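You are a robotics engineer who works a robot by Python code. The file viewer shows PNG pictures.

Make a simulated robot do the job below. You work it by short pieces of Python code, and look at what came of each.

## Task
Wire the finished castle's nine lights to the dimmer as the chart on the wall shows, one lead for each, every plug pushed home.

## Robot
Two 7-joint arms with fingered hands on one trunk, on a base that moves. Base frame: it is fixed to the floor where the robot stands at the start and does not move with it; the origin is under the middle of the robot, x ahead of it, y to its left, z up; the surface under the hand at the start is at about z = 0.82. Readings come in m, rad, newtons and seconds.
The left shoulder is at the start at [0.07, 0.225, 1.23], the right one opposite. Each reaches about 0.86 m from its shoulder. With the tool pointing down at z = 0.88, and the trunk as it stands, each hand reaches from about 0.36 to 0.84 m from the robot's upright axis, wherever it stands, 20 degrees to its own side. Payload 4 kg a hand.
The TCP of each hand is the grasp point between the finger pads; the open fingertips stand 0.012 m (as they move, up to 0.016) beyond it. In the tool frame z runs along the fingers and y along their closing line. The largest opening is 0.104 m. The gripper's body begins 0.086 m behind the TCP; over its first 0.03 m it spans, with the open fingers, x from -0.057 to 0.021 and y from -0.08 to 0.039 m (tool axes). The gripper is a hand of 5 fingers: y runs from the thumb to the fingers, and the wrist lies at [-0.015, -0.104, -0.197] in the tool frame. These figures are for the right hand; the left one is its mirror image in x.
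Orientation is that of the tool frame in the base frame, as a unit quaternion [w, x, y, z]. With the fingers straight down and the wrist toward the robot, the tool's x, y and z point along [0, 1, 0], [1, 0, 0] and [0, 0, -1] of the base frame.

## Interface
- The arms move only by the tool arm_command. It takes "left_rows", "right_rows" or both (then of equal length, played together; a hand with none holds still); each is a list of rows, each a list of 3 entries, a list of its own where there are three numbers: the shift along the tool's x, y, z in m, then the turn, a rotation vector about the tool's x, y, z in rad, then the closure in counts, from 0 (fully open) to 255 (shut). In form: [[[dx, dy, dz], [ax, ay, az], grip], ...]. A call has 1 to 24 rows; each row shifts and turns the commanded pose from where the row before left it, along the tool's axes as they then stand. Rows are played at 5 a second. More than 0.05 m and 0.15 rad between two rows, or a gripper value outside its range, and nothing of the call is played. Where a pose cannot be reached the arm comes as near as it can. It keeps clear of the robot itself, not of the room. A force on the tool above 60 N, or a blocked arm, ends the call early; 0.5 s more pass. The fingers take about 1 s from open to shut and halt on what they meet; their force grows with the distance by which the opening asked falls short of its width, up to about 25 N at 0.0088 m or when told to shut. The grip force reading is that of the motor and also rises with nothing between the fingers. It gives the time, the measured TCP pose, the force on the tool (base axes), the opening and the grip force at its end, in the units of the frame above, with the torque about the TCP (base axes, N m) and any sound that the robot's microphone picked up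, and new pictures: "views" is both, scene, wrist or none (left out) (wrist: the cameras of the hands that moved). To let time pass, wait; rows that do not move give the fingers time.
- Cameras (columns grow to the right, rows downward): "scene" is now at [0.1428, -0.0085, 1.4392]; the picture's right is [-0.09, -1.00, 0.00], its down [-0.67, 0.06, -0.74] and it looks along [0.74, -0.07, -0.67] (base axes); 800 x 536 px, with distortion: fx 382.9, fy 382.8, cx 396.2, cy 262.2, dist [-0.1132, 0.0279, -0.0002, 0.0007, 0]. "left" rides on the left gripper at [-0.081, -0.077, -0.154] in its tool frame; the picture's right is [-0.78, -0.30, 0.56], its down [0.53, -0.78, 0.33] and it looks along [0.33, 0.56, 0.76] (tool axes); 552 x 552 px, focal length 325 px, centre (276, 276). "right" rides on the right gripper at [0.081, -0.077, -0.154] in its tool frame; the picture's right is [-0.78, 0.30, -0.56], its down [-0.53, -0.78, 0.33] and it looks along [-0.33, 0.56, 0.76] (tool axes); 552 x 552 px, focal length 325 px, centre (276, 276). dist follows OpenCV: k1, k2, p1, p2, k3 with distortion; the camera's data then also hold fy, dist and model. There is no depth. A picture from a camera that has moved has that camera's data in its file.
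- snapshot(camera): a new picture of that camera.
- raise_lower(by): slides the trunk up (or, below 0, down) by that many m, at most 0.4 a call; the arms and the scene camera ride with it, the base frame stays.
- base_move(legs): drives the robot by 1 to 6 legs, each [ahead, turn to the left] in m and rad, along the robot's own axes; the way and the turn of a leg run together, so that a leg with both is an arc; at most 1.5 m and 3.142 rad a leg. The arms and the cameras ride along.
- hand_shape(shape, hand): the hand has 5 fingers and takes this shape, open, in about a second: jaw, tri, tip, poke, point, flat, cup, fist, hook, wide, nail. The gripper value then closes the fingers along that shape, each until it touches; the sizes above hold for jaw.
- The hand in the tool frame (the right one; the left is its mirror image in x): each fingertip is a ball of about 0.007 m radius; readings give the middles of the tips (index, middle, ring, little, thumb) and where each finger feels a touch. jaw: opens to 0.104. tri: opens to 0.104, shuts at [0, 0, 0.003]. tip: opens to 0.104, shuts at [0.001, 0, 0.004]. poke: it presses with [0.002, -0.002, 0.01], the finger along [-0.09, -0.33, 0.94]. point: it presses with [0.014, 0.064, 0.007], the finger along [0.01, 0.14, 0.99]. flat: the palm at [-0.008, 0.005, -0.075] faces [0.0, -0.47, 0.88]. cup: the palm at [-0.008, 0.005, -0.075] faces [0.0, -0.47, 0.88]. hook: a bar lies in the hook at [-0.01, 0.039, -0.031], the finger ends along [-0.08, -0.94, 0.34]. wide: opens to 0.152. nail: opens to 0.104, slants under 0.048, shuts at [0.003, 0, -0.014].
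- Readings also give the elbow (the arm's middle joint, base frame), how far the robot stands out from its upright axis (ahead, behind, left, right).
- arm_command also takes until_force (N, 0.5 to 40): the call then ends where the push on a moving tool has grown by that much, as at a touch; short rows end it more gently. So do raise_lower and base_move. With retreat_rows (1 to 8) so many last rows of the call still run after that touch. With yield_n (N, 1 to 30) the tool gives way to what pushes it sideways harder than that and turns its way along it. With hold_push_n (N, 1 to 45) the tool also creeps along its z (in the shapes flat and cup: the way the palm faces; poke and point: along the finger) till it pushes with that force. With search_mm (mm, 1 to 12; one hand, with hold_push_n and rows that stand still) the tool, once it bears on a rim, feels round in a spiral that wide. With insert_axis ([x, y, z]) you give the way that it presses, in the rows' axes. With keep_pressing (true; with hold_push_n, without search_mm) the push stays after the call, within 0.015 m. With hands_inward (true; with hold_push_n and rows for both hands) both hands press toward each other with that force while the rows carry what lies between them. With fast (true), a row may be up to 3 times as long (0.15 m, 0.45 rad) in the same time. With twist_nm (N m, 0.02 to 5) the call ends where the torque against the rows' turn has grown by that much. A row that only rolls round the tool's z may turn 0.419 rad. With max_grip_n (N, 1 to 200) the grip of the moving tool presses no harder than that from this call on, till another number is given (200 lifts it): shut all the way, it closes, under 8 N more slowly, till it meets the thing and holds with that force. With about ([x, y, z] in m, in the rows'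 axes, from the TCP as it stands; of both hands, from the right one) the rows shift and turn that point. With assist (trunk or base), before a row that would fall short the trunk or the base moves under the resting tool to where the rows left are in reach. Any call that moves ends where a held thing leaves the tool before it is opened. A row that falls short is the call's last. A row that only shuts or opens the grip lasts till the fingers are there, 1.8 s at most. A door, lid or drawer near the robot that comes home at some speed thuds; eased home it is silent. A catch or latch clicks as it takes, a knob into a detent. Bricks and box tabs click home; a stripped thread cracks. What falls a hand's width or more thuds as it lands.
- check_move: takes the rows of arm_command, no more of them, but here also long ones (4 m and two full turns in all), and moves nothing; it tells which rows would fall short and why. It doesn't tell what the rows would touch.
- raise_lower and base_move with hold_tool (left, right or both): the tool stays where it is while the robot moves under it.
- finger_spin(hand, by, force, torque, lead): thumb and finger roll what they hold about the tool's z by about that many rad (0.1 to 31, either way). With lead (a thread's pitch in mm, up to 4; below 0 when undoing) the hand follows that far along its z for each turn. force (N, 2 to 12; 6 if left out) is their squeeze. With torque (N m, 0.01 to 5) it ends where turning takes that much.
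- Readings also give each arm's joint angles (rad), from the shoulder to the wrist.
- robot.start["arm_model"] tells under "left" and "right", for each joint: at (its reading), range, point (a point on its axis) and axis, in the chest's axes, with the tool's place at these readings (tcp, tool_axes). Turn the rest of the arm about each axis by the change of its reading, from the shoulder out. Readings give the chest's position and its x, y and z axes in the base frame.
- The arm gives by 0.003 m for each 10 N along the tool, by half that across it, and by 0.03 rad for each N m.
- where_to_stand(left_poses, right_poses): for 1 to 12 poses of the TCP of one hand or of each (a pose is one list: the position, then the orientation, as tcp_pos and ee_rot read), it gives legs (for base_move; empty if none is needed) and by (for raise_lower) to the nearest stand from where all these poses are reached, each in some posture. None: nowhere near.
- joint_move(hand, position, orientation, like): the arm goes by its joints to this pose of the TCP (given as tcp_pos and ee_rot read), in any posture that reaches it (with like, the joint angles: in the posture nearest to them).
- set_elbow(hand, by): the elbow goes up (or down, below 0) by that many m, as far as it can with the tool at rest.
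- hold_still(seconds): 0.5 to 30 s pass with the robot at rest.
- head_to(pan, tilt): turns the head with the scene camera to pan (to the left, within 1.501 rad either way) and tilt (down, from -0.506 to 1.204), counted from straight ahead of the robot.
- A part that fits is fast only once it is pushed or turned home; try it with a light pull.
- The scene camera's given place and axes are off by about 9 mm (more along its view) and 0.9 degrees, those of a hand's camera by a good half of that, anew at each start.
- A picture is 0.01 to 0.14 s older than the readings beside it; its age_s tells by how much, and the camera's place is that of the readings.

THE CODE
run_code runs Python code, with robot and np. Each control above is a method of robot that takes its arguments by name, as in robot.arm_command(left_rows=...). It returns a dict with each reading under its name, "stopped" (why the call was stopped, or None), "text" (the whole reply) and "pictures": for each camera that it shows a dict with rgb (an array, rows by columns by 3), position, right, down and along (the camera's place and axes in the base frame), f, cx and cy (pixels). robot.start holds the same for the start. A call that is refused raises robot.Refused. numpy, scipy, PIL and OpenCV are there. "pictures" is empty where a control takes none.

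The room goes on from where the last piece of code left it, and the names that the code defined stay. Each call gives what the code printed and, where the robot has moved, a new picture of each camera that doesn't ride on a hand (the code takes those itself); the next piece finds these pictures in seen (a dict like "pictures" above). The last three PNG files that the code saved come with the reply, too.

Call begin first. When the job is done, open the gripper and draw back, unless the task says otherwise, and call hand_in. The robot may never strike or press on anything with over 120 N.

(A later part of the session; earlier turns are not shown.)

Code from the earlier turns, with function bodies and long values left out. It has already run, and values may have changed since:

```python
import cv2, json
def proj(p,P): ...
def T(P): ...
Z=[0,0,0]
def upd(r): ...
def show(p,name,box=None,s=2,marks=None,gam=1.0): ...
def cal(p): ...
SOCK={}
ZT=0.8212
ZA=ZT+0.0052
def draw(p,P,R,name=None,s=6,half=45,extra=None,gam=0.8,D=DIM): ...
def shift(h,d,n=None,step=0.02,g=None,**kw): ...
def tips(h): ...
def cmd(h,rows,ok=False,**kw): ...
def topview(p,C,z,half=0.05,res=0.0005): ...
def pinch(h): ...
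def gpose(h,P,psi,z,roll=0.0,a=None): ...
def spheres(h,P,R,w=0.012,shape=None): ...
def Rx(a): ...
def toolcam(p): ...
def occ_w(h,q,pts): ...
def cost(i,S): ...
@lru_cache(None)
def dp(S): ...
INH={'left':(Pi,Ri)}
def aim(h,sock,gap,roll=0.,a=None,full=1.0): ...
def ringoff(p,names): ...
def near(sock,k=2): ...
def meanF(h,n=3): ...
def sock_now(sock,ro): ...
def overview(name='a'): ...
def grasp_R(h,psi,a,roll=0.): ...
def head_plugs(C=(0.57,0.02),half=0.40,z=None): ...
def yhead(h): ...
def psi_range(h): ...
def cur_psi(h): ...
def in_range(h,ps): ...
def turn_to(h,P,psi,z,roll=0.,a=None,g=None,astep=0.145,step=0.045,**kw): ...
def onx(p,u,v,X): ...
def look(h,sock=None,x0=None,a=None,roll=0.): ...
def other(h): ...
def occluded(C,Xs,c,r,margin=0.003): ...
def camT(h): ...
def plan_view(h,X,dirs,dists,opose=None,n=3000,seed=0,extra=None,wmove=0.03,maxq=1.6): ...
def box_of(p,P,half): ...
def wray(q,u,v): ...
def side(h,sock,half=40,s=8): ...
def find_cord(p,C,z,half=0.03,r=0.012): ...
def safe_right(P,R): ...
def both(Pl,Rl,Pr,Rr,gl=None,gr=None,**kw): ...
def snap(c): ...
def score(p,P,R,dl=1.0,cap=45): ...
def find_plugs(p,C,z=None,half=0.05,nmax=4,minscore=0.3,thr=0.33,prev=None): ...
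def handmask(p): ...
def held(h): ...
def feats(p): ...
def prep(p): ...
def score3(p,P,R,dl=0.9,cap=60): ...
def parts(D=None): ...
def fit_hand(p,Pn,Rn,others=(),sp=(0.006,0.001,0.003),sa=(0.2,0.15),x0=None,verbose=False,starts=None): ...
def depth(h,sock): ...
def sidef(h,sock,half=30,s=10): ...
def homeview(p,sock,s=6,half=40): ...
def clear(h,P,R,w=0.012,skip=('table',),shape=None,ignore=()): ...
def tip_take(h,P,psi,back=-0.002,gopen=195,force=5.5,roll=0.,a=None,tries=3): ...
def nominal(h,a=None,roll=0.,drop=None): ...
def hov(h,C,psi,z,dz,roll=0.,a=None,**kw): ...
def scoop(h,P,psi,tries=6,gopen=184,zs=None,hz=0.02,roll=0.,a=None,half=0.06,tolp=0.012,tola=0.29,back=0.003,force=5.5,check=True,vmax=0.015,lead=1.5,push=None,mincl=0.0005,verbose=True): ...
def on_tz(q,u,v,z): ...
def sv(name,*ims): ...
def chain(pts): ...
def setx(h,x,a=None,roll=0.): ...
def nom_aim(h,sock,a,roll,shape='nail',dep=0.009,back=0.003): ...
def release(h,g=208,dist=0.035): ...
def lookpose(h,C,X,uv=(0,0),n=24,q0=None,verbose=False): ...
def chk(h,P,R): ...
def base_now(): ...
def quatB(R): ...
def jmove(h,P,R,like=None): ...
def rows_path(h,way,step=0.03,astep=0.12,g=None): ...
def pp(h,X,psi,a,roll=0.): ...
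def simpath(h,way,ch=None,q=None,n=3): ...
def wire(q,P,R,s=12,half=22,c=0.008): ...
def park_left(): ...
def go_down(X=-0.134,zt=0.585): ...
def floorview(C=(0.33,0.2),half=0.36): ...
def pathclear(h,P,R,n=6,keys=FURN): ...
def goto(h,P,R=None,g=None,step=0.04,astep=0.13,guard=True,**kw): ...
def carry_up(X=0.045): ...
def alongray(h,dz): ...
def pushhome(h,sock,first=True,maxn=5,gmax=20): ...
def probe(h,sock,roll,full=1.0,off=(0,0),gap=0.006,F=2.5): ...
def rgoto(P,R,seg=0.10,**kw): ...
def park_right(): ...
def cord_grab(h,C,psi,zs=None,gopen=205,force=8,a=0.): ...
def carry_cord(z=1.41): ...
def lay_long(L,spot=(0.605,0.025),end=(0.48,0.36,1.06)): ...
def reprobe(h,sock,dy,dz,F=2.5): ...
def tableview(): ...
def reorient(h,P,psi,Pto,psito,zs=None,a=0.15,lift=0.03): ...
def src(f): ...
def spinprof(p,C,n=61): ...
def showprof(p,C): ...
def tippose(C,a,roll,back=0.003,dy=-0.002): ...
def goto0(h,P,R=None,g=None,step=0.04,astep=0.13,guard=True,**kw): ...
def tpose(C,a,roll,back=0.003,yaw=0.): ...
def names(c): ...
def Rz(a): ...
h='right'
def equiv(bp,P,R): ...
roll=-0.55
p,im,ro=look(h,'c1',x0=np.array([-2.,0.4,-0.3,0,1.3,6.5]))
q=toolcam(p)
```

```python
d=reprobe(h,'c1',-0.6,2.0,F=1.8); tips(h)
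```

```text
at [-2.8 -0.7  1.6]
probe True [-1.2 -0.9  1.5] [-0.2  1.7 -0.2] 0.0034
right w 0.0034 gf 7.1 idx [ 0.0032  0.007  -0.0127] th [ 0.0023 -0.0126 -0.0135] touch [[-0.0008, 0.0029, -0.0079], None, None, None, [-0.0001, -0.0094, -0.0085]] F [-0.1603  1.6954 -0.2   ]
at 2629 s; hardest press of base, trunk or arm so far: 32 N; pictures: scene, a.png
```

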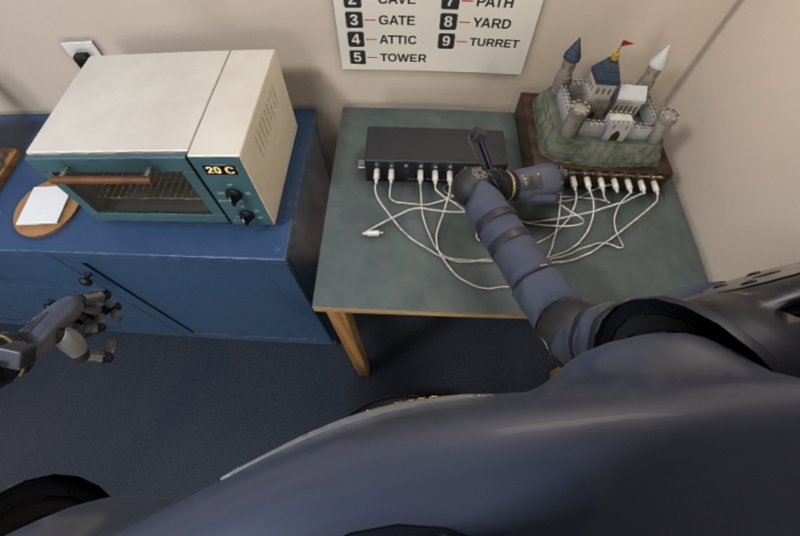

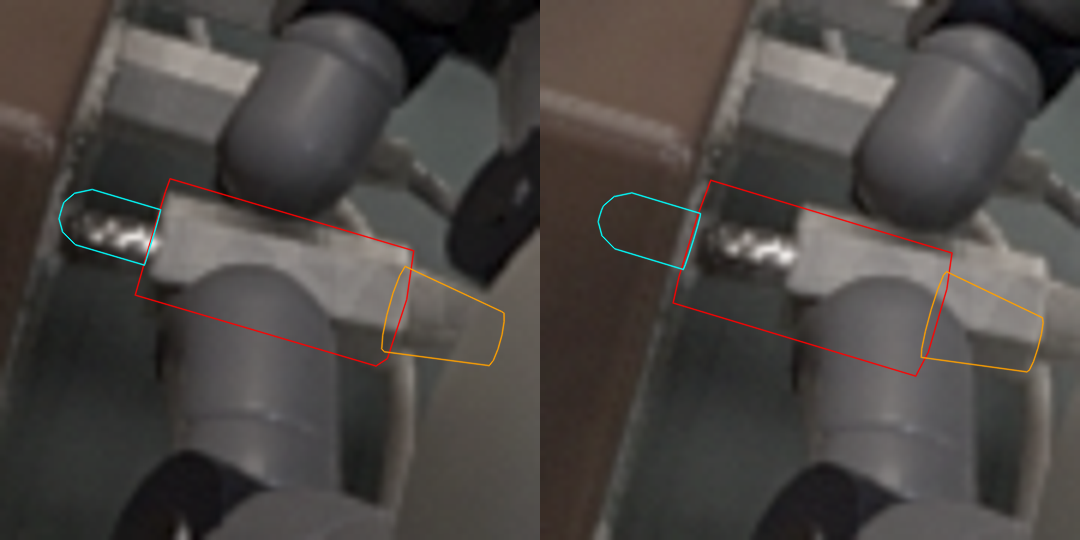

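```python
shift(h,[-0.014,0,0],n=4); tips(h)
p,im,ro=look(h,'c1',x0=np.array([-2.4,-0.3,-1.8,1.0,3.5,8.9])); q=toolcam(p)
sv('a',im,show(q,None,(235,295,325,355),8,gam=0.6))
```

```text
right w 0.0038 gf 6.9 idx [ 0.0032  0.007  -0.0127] th [ 0.0022 -0.013  -0.0136] touch [[-0.0012, 0.003, -0.008], None, None, None, [-0.0004, -0.0096, -0.008]] F [ 0.0305 -0.1977  0.    ]
in hand [-1.9  0.4 -0.9 -2.6  3.6  8.7] score 0.58 Pi [-0.001  -0.0031 -0.0105]
at 2630 s; hardest press of base, trunk or arm so far: 32 N; pictures: scene, a.png
```

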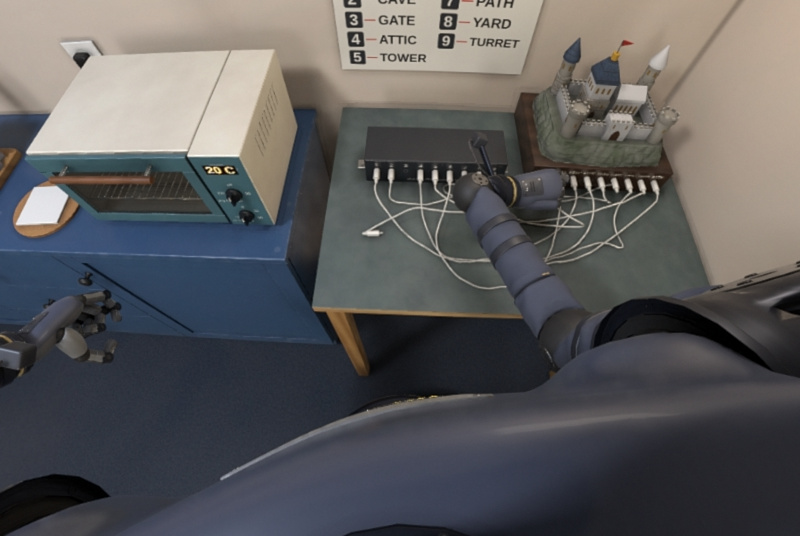

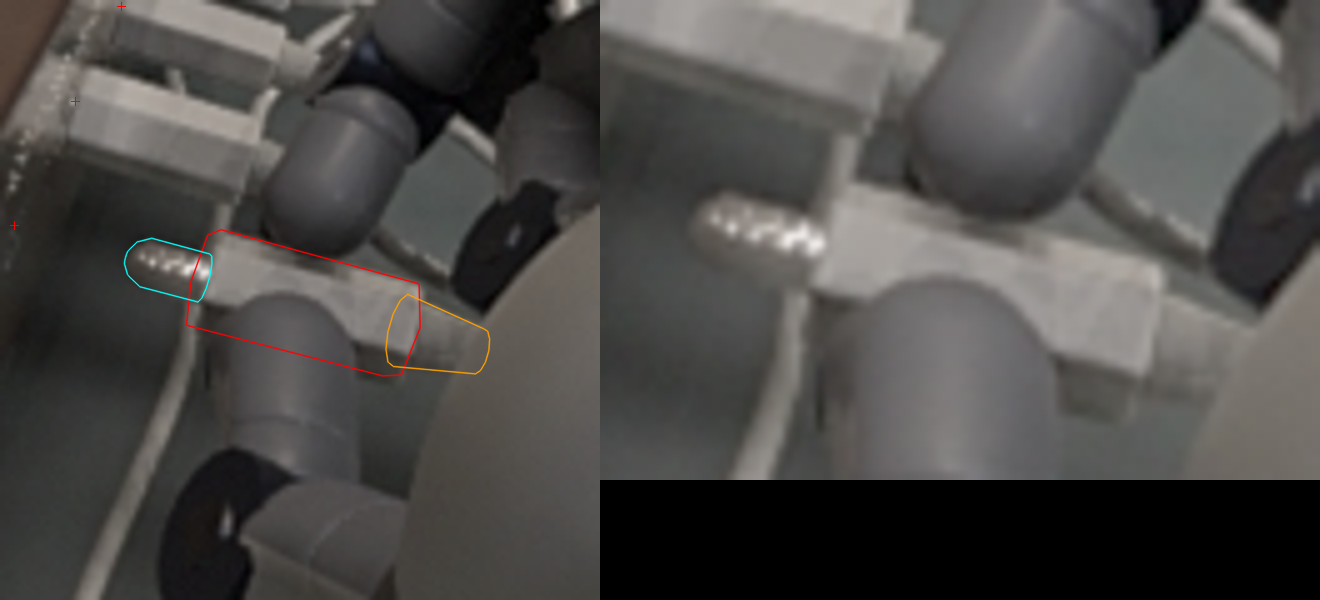

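```python
shift(h,[-0.025,0,0.02],n=3)
rgoto(*gpose(h,(0.56,-0.09),np.radians(5),0.89,0,0.4),seg=0.15,step=0.02,astep=0.1)
rgoto(*gpose(h,(0.485,-0.11),np.radians(20),0.865,0,0.4),seg=0.15,step=0.02,astep=0.1); tips(h)
p=cal(snap(h)); sv('a',show(p,None,None,1.3))
```

```text
right w 0.0039 gf 6.0 idx [ 0.0032  0.007  -0.0127] th [ 0.0022 -0.013  -0.0136] touch [[-0.0012, 0.0027, -0.0074], None, None, None, [-0.0014, -0.009, -0.0077]] F [0.3648 0.2586 0.3   ]
at 2634 s; hardest press of base, trunk or arm so far: 32 N; pictures: scene, a.png
```

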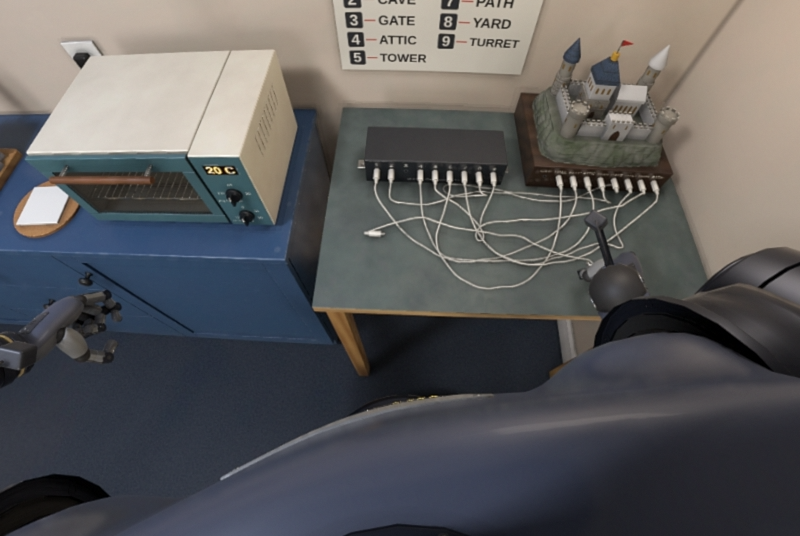

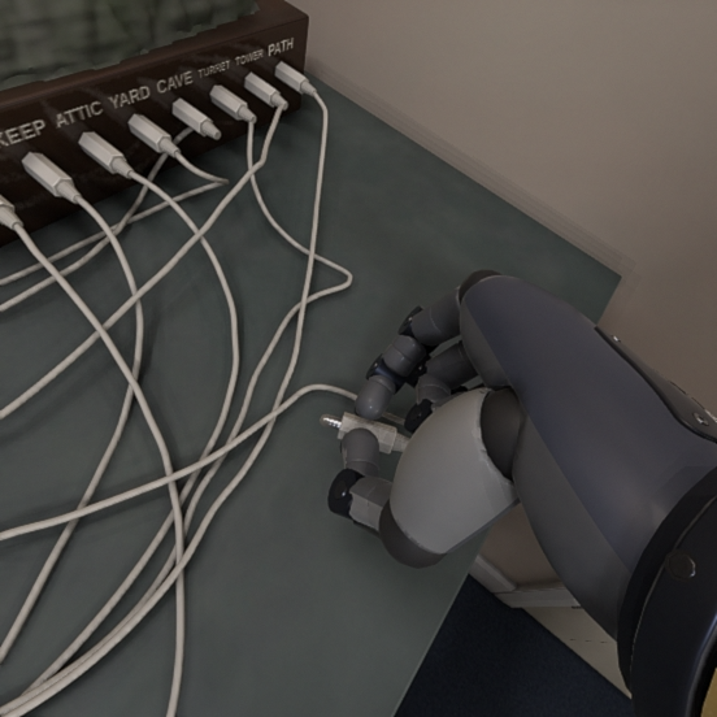

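```python
way=[pp(h,(0.52,-0.03,0.95),25,0.4),pp(h,(0.56,0.08,1.06),30,0.4)]
rows=rows_path(h,way,0.025,0.1); t=robot.check_move(right_rows=rows[:24])['text']; print(t[:100]); assert t.startswith('every')
cmd(h,rows); tips(h); upd(robot.hold_still(seconds=1.0))
p=cal(snap(h)); ps=snap('scene'); sv('a',show(p,None,(120,150,420,450),2),show(ps,None,(330,130,630,330),3))
```

```text
every row is in reach
right fingertips at the last pose, as now bent (base frame): [[0.572, -0.013, 
right w 0.0033 gf 7.9 idx [ 0.0032  0.007  -0.0127] th [ 0.0023 -0.0121 -0.015 ] touch [[-0.0015, 0.0035, -0.007], None, None, None, [-0.0011, -0.0091, -0.0083]] F [ 0.3265  1.1634 -0.3   ]
at 2639 s; hardest press of base, trunk or arm so far: 32 N; pictures: scene, a.png
```

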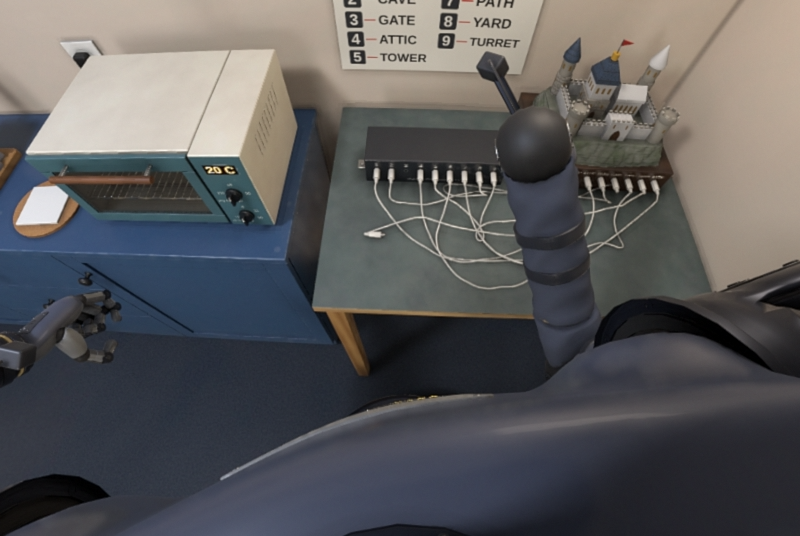

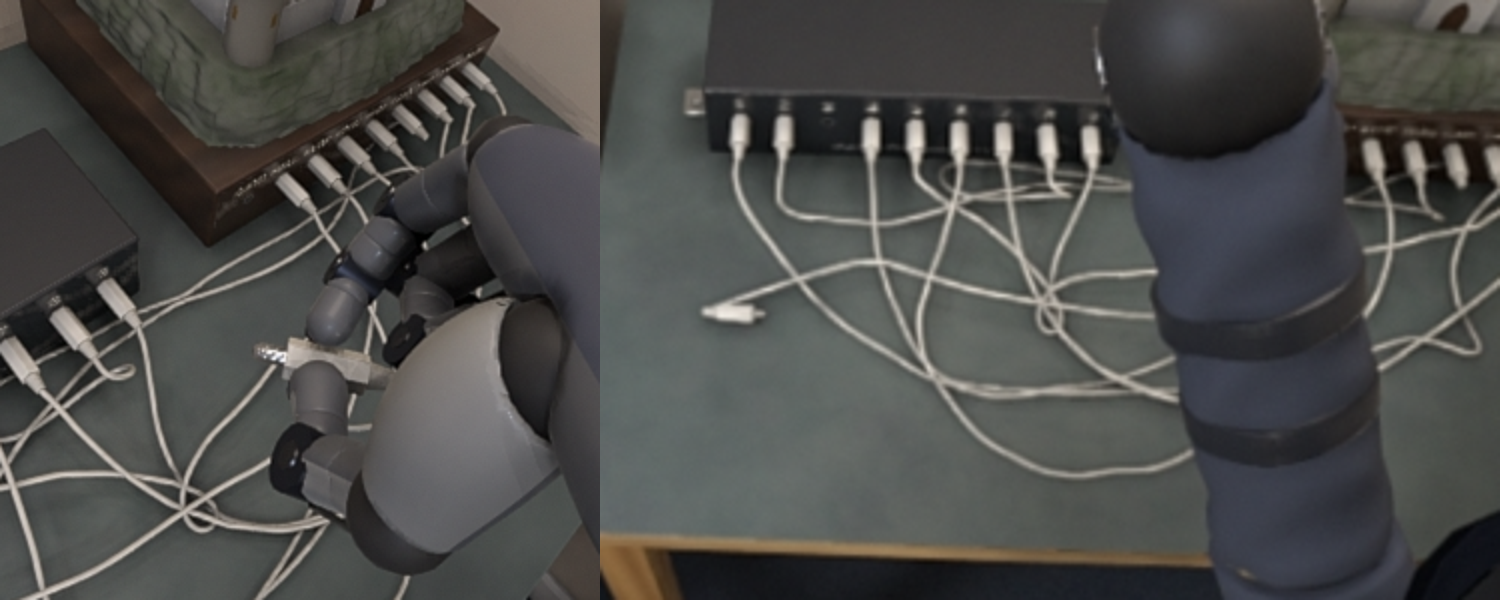

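```python
for x1 in (0.43,0.45,0.47):
    way=[pp(h,(x1+0.05,0.05,0.97),20,0.3),pp(h,(x1,-0.03,0.885),10,0.35),pp(h,(0.50,-0.105,0.85),10,0.4)]
    rows=rows_path(h,way,0.025,0.1); t=robot.check_move(right_rows=rows[:24])['text']; print(x1,t[:100].split('\n')[0])
    if t.startswith('every'): break
assert t.startswith('every')
cmd(h,rows); tips(h); print(pinch(h))
p=cal(snap(h)); sv('a',show(p,None,None,1.3))
```

```text
0.43 every row is in reach
right w 0.0036 gf 3.8 idx [ 0.0043  0.0077 -0.0131] th [ 0.0026 -0.0128 -0.015 ] touch [[-0.0001, 0.0031, -0.0082], None, None, None, [-0.0012, -0.008, -0.0083]] F [-0.7528  0.2886 -0.1   ]
[ 0.503  -0.1084  0.8503]
at 2646 s; hardest press of base, trunk or arm so far: 32 N; pictures: scene, a.png
```

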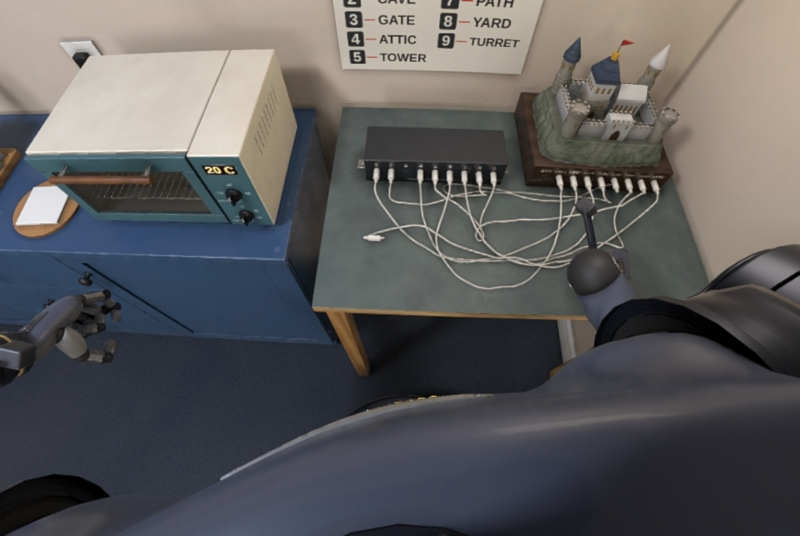

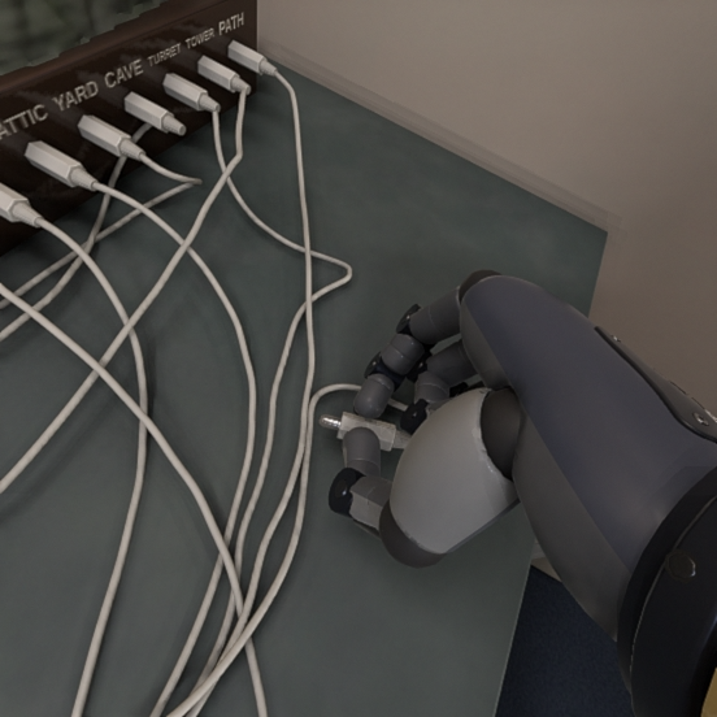

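```python
goto(h,*gpose(h,(0.494,-0.108),np.radians(10),0.838,0,0.4),step=0.008); print(pinch(h))
r=shift(h,[0,0,-0.010],n=8,until_force=2.5,max_grip_n=5.5,ok=True); print(bool(r['stopped']),pinch(h)); tips(h)
cmd(h,[[Z,Z,255]]*4,hold_push_n=3,max_grip_n=5.5); print(pinch(h)); tips(h); p0=cal(snap(h))
shift(h,[0,0,0.035],n=4); tips(h)
p,im,ro=look(h,None,x0=np.array([-2.4,0,0,0,1,8.9])); q=toolcam(p)
sv('a',show(p0,None,(225,285,335,365),6,gam=0.6),im,show(q,None,(235,295,325,355),7,gam=0.6))
```

```text
[ 0.4918 -0.1045  0.8376]
True [ 0.4928 -0.104   0.833 ]
right w 0.0041 gf 3.2 idx [ 0.0039  0.0074 -0.013 ] th [ 0.0026 -0.0128 -0.015 ] touch [[0.0002, 0.0028, -0.0085], None, None, None, [0.0, -0.0079, -0.0097]] F [ 0.3117 -0.0531  0.2   ]
[ 0.4931 -0.1041  0.8327]
right w 0.0036 gf 5.6 idx [ 0.0039  0.0074 -0.013 ] th [ 0.0026 -0.0128 -0.015 ] touch [[0.0003, 0.0037, -0.0087], None, None, None, [0.0005, -0.0085, -0.0081]] F [-0.9657  0.357   2.8   ]
right w 0.0036 gf 4.8 idx [ 0.0039  0.0074 -0.013 ] th [ 0.0033 -0.013  -0.0137] touch [[0.0, 0.0027, -0.0085], None, None, None, [-0.0005, -0.0087, -0.0089]] F [0.2813 0.1446 0.    ]
in hand [-2.   0.7 -2.  -1.   1.7 11.1] score 0.67 Pi [-0.0015 -0.0032 -0.0095]
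at 2651 s; hardest press of base, trunk or arm so far: 32 N; pictures: scene, a.png
```

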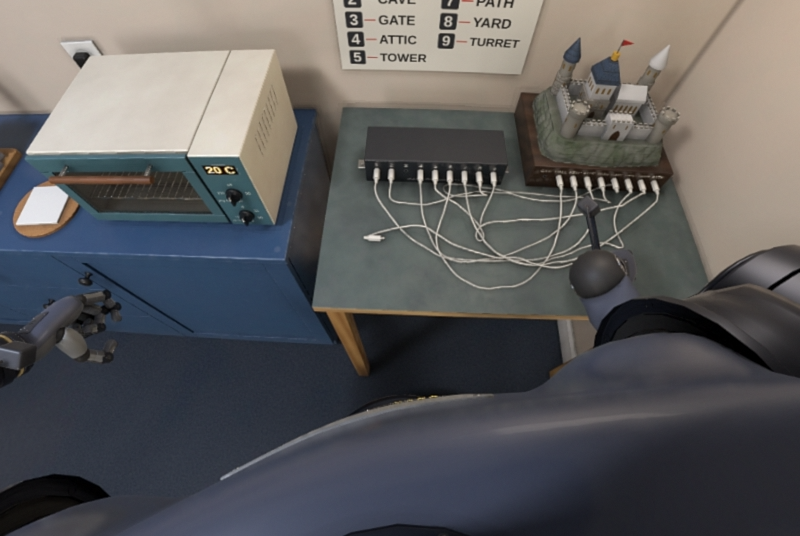

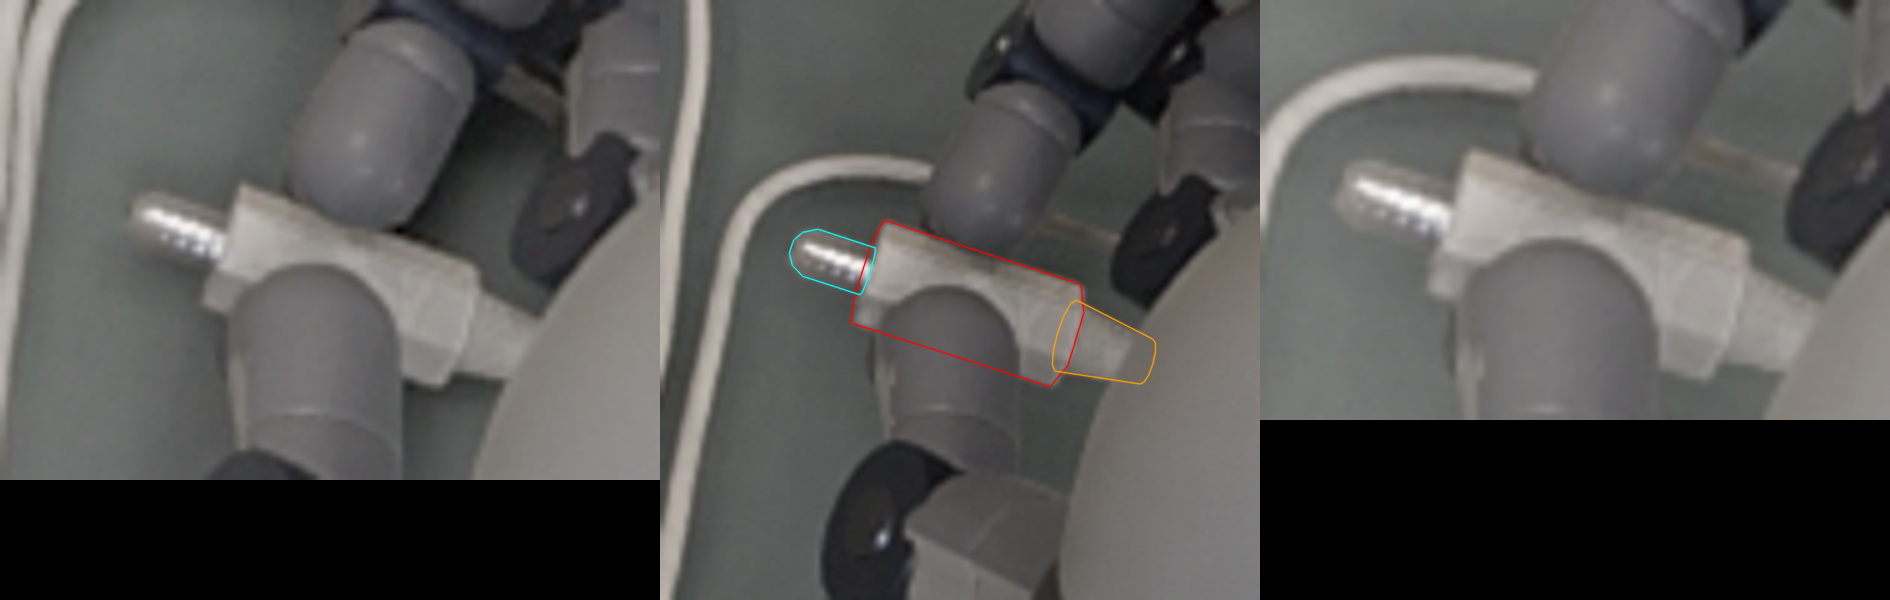

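```python
XL=[-2.0,0.6,-2.0,0,1.15,11.1]; setx(h,XL); roll=-0.55
P,R=aim(h,'c1',0.05,roll); print(clear(h,*aim(h,'c1',-0.006,roll),0.005,skip=()))
rgoto(*gpose(h,(0.55,-0.07),np.radians(5),0.895,-0.2,0.4),seg=0.15,step=0.02,astep=0.1)
rgoto(P+[0,0.0,0.012],R,seg=0.15,step=0.02,astep=0.11)
goto(h,*aim(h,'c1',0.025,roll),step=0.012); tips(h)
p=cal(snap(h)); q=toolcam(p); sv('a',draw(q,*INH[h],s=6,half=50),show(p,None,(120,200,380,460),2.3))
```

```text
(0.0041, 'base', 2)
right w 0.0032 gf 5.1 idx [ 0.0039  0.0074 -0.013 ] th [ 0.0032 -0.0132 -0.0154] touch [[-0.0003, 0.0026, -0.0078], None, None, None, [-0.0016, -0.0077, -0.0079]] F [0.  0.  0.5]
at 2654 s; hardest press of base, trunk or arm so far: 32 N; pictures: scene, a.png
```

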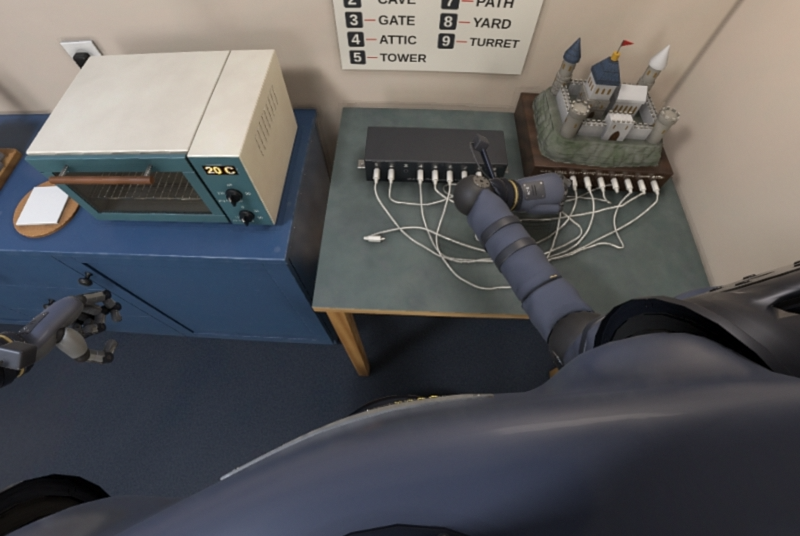

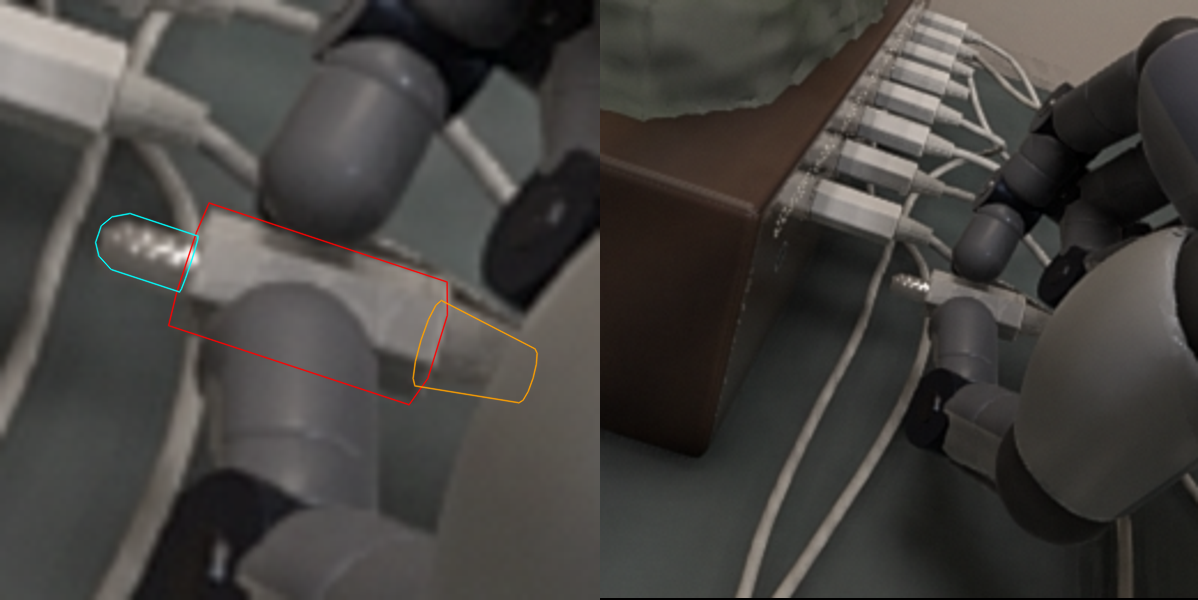

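```python
d=probe(h,'c1',roll,F=2.5,gap=0.005); tips(h)
```

```text
aimed [-4.6  1.1 -0.4]
probe True [2.4 0.1 0.2] [ 0.6 -0.5 -0.9] 0.0035
right w 0.0035 gf 5.7 idx [ 0.0038  0.0079 -0.0133] th [ 0.0029 -0.0132 -0.0148] touch [[-0.0005, 0.0034, -0.0075], None, None, None, [0.0002, -0.0085, -0.0083]] F [ 0.5856 -0.5168 -0.9   ]
at 2658 s; hardest press of base, trunk or arm so far: 32 N; pictures: scene, a.png
```

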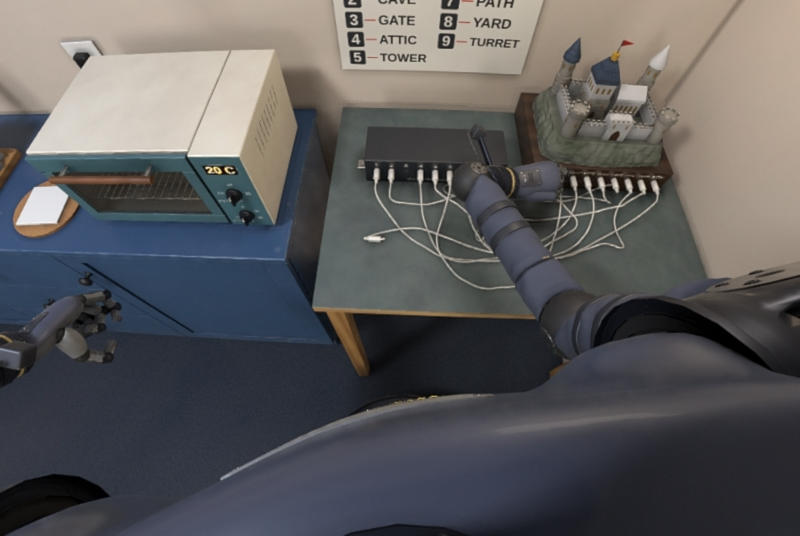

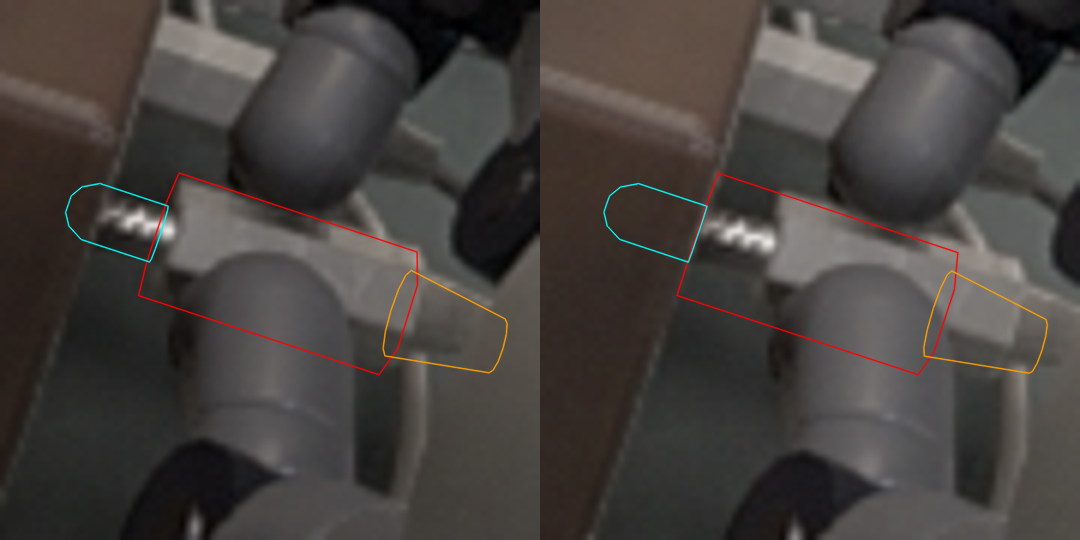

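```python
r=shift(h,[0.005,0.0008,0.0],n=7,until_force=6,max_grip_n=14,ok=True); print(bool(r['stopped']),r.get('heard'),depth(h,'c1').round(1),T(r[h+'_wrist_force']).round(1)); tips(h)
p=cal(snap(h)); q=toolcam(p); sv('a',draw(q,*INH[h],s=6,half=45),draw(p,SOCK['c1']-[0.012+0.0035,0,0],np.eye(3),s=6,half=45,gam=0.7))
```

```text
stopped in row 6 (right hand): the held thing left the tool; the commanded pose is now the measured one
Traceback (most recent call last):
  File "code344", line 1, in <module>
    r=shift(h,[0.005,0.0008,0.0],n=7,until_force=6,max_grip_n=14,ok=True); print(bool(r['stopped']),r.get('heard'),depth(h,'c1').round(1),T(r[h+'_wrist_force']).round(1)); tips(h)
  File "code27", line 8, in shift
    P0,R0=pose(h); return cmd(h,mkrows(P0,R0,P0+np.array(d),R0,G[h] if g is None else g,step,nmin=n or 1),**kw)
                          ~~~^^^^^^^^^^^^^^^^^^^^^^^^^^^^^^^^^^^^^^^^^^^^^^^^^^^^^^^^^^^^^^^^^^^^^^^^^^^^^^^^^^
  File "code30", line 7, in cmd
    if 'left the tool' in r['stopped'] or not (ok or 'until_force' in kw or 'search_mm' in kw): print(r['stopped']); raise Stop(r['stopped'])
                                                                                                                     ^^^^^^^^^^^^^^^^^^^^^^^^
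Stop: stopped in row 6 (right hand): the held thing left the tool; the commanded pose is now the measured one
at 2660 s; hardest press of base, trunk or arm so far: 32 N; pictures: scene
```

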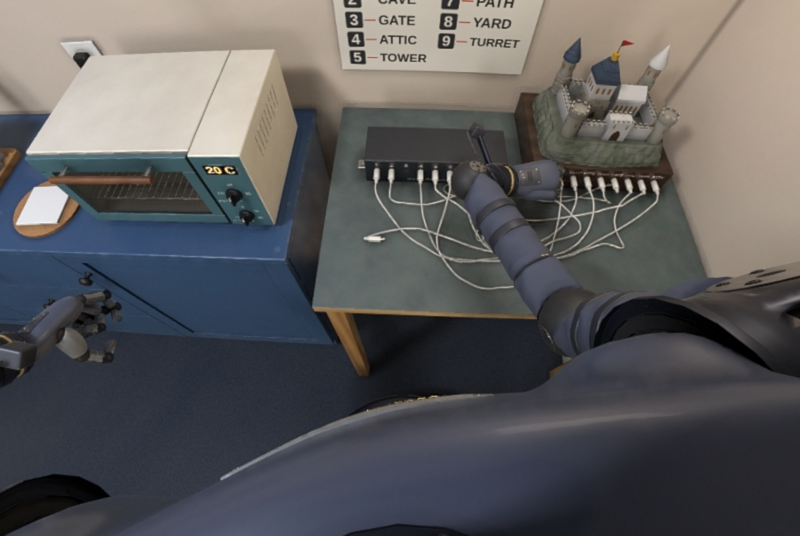

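```python
tips(h); p=cal(snap(h)); a1=show(p,None,(170,240,370,440),3,gam=0.6)
shift(h,[-0.02,0,0.02],n=2,g=190,max_grip_n=5.5,ok=True)
rgoto(*gpose(h,(0.63,-0.03),np.radians(5),0.90,0,0.4),seg=0.15,step=0.03,astep=0.12)
p=cal(snap(h)); sv('a',a1,show(p,None,(100,150,420,470),2,gam=0.7))
```

```text
right w 0.0 gf 13.9 idx [ 0.0047  0.0019 -0.0149] th [ 0.0016 -0.0065 -0.0153] touch None F [ 1.1255 -0.7371  0.5   ]
at 2663 s; hardest press of base, trunk or arm so far: 32 N; pictures: scene, a.png
```

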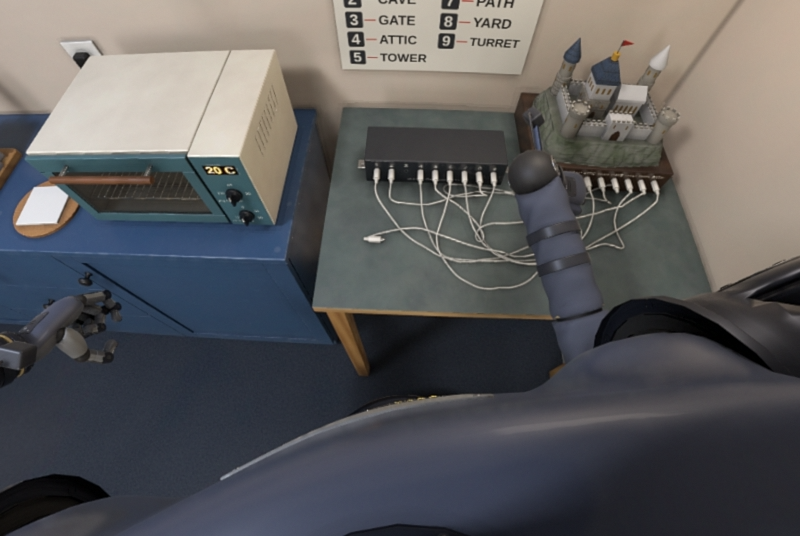

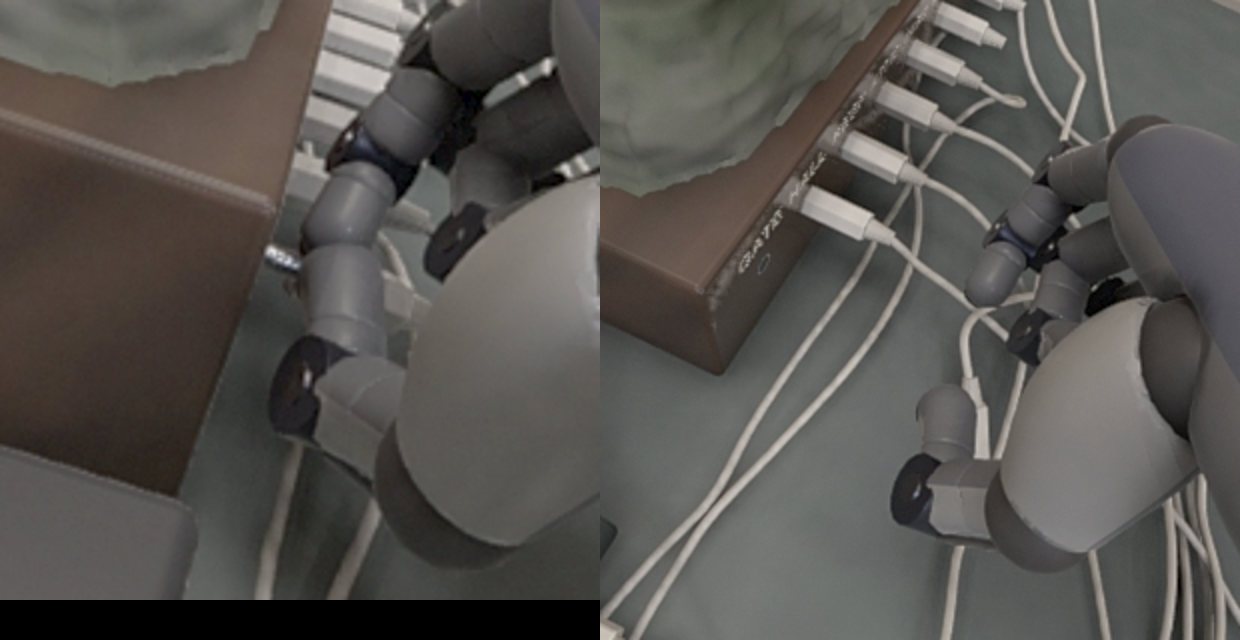

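```python
rgoto(*gpose(h,(0.60,-0.075),np.radians(70),0.90,0,0.35),seg=0.15,step=0.03,astep=0.13)
p=cal(snap(h)); C=np.array([0.635,-0.02,ZA]); f=find_plugs(p,C,half=0.06); print([(x[0].round(4),np.degrees(x[1]).round(),round(x[2],2)) for x in f])
im,XX,YY=topview(p,C[:2],ZT+0.003,0.09,0.0003); ps=snap('scene')
sv('a',(255*(im/255.)**0.7).astype(np.uint8),show(ps,None,(340,150,640,320),3.5))
```

```text
[(array([ 0.615 , -0.0301,  0.8264]), np.float64(132.0), np.float64(0.57)), (array([0.6844, 0.0508, 0.8264]), np.float64(84.0), np.float64(0.64))]
at 2666 s; hardest press of base, trunk or arm so far: 32 N; pictures: scene, a.png
```

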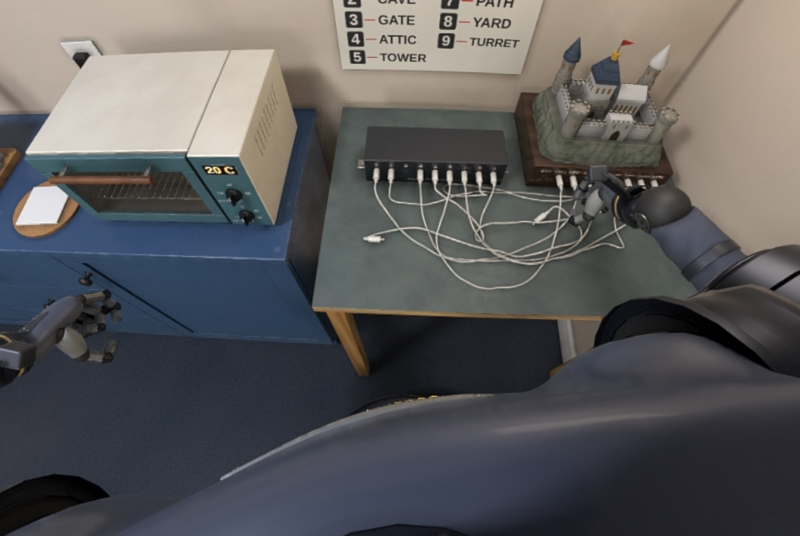

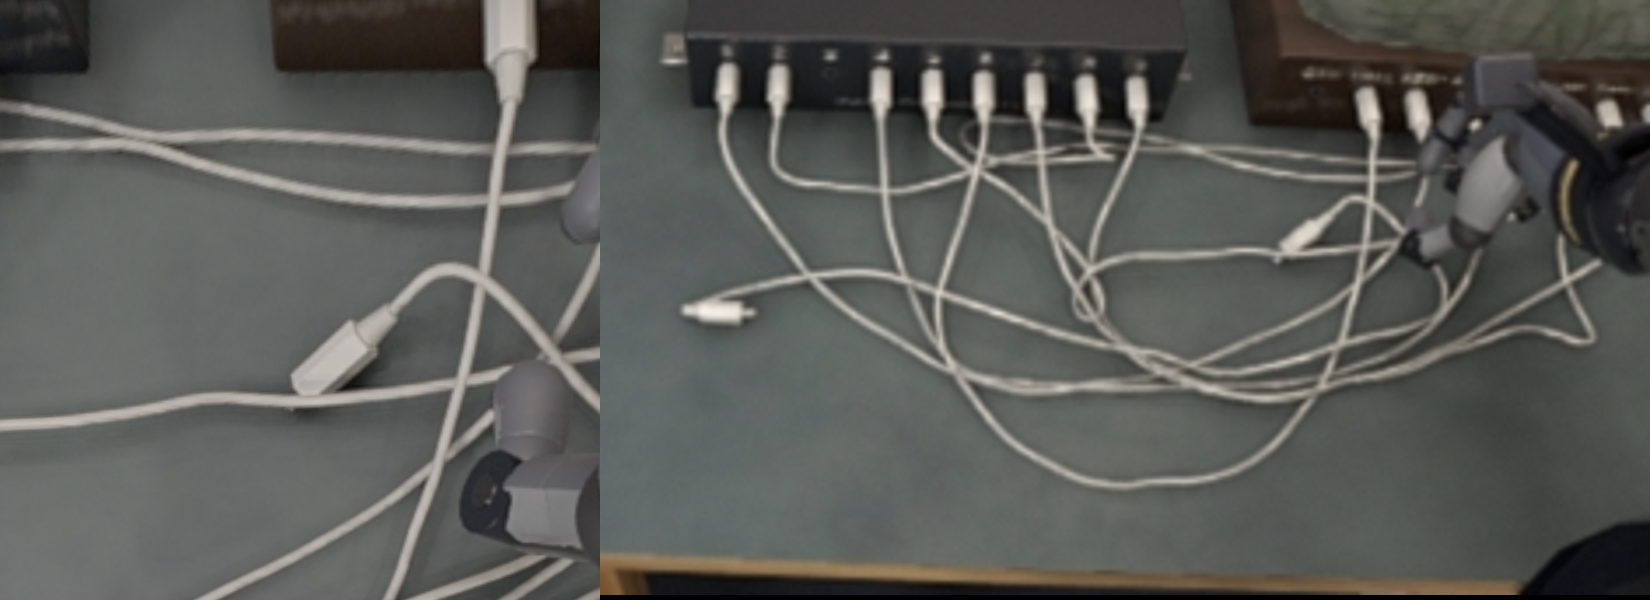

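```python
shift(h,[-0.02,0,0.04],n=2)
Cc=np.array([0.592,0.245,ZT+0.003]); psi=np.radians(90)
way=[gpose(h,(0.57,0.1),np.radians(85),0.95,0,0.25),gpose(h,Cc,psi,ZT+0.05,0,0.25),gpose(h,Cc,psi,ZT+0.005,0,0.25)]
t=robot.check_move(right_rows=rows_path(h,way,0.3,0.6))['text']; print(t[:100]); print([clear(h,*w,0.03) for w in way]); assert t.startswith('every')
rgoto(*way[0],seg=0.2,g=195,step=0.045,astep=0.145)
hov(h,Cc,psi,ZT+0.008,0.055,a=0.25)
p=cal(snap(h)); im,XX,YY=topview(p,Cc[:2]+[0,0.02],ZT+0.004,0.08,0.00025); im=(255*(im/255.)**0.7).astype(np.uint8).copy()
for x in (0.56,0.58,0.60):
    for y in (0.22,0.24,0.26,0.28,0.30):
        i=np.unravel_index(np.argmin((XX-x)**2+(YY-y)**2),XX.shape); cv2.circle(im,(int(i[1]),int(i[0])),2,(255,200,0),-1)
sv('a',show(p,None,None,1.1),im)
```

```text
every row is in reach
right fingertips at the last pose, as now bent (base frame): [[0.644, 0.147, 0
[(0.0978, 'd8', 15), (0.0308, 'd4', 18), (0.0187, 'apron', 0)]
elbow [ 0.1706 -0.2414  1.1355] -> [ 0.185  -0.0169  0.9874]
at 2671 s; hardest press of base, trunk or arm so far: 32 N; pictures: scene, a.png
```

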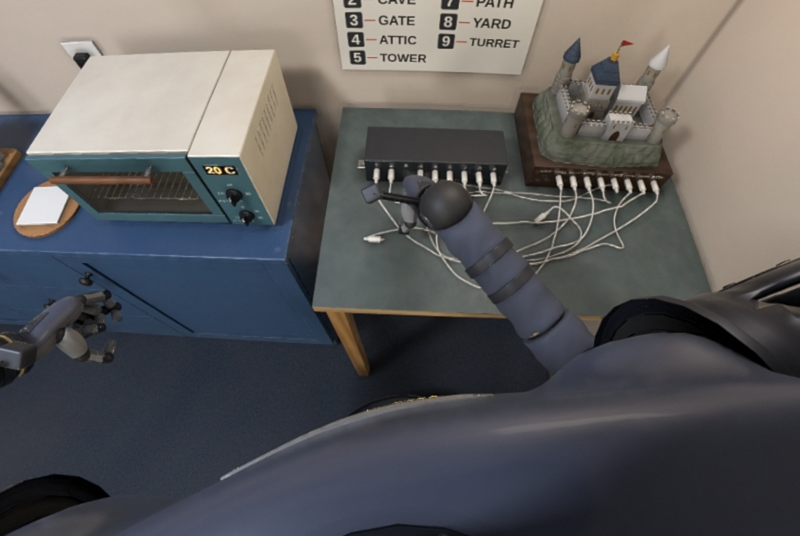

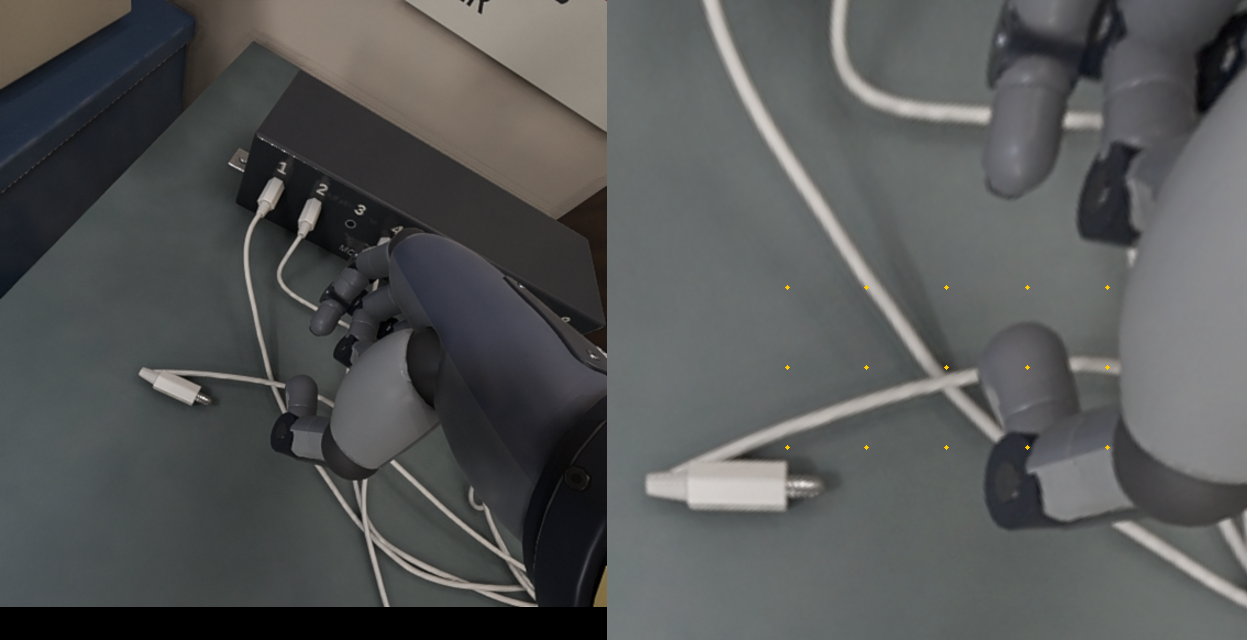

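```python
Cg=np.array([0.5808,0.233]); print(clear(h,*gpose(h,Cg,psi,ZT+0.005,0,0.25),0.018))
cord_grab(h,Cg,psi,gopen=210,a=0.25)
shift(h,[0,0,0.035],n=4); p0=cal(snap(h))
sv('a',show(p0,None,(80,200,400,460),2.5,gam=0.8))
```

```text
(0.0187, 'apron', 0)
[0.5814 0.2333 0.8289] [1.3001 0.0993 1.3   ]
right w 0.0 gf 7.6 idx [ 0.0037  0.0027 -0.0141] th [ 0.0029 -0.0085 -0.0149] touch [None, None, None, None, [-0.0012, -0.003, -0.0085]] F [-0.3043  0.6613  1.3   ]
[0.5805 0.2332 0.8277]
at 2677 s; hardest press of base, trunk or arm so far: 32 N; pictures: scene, a.png
```

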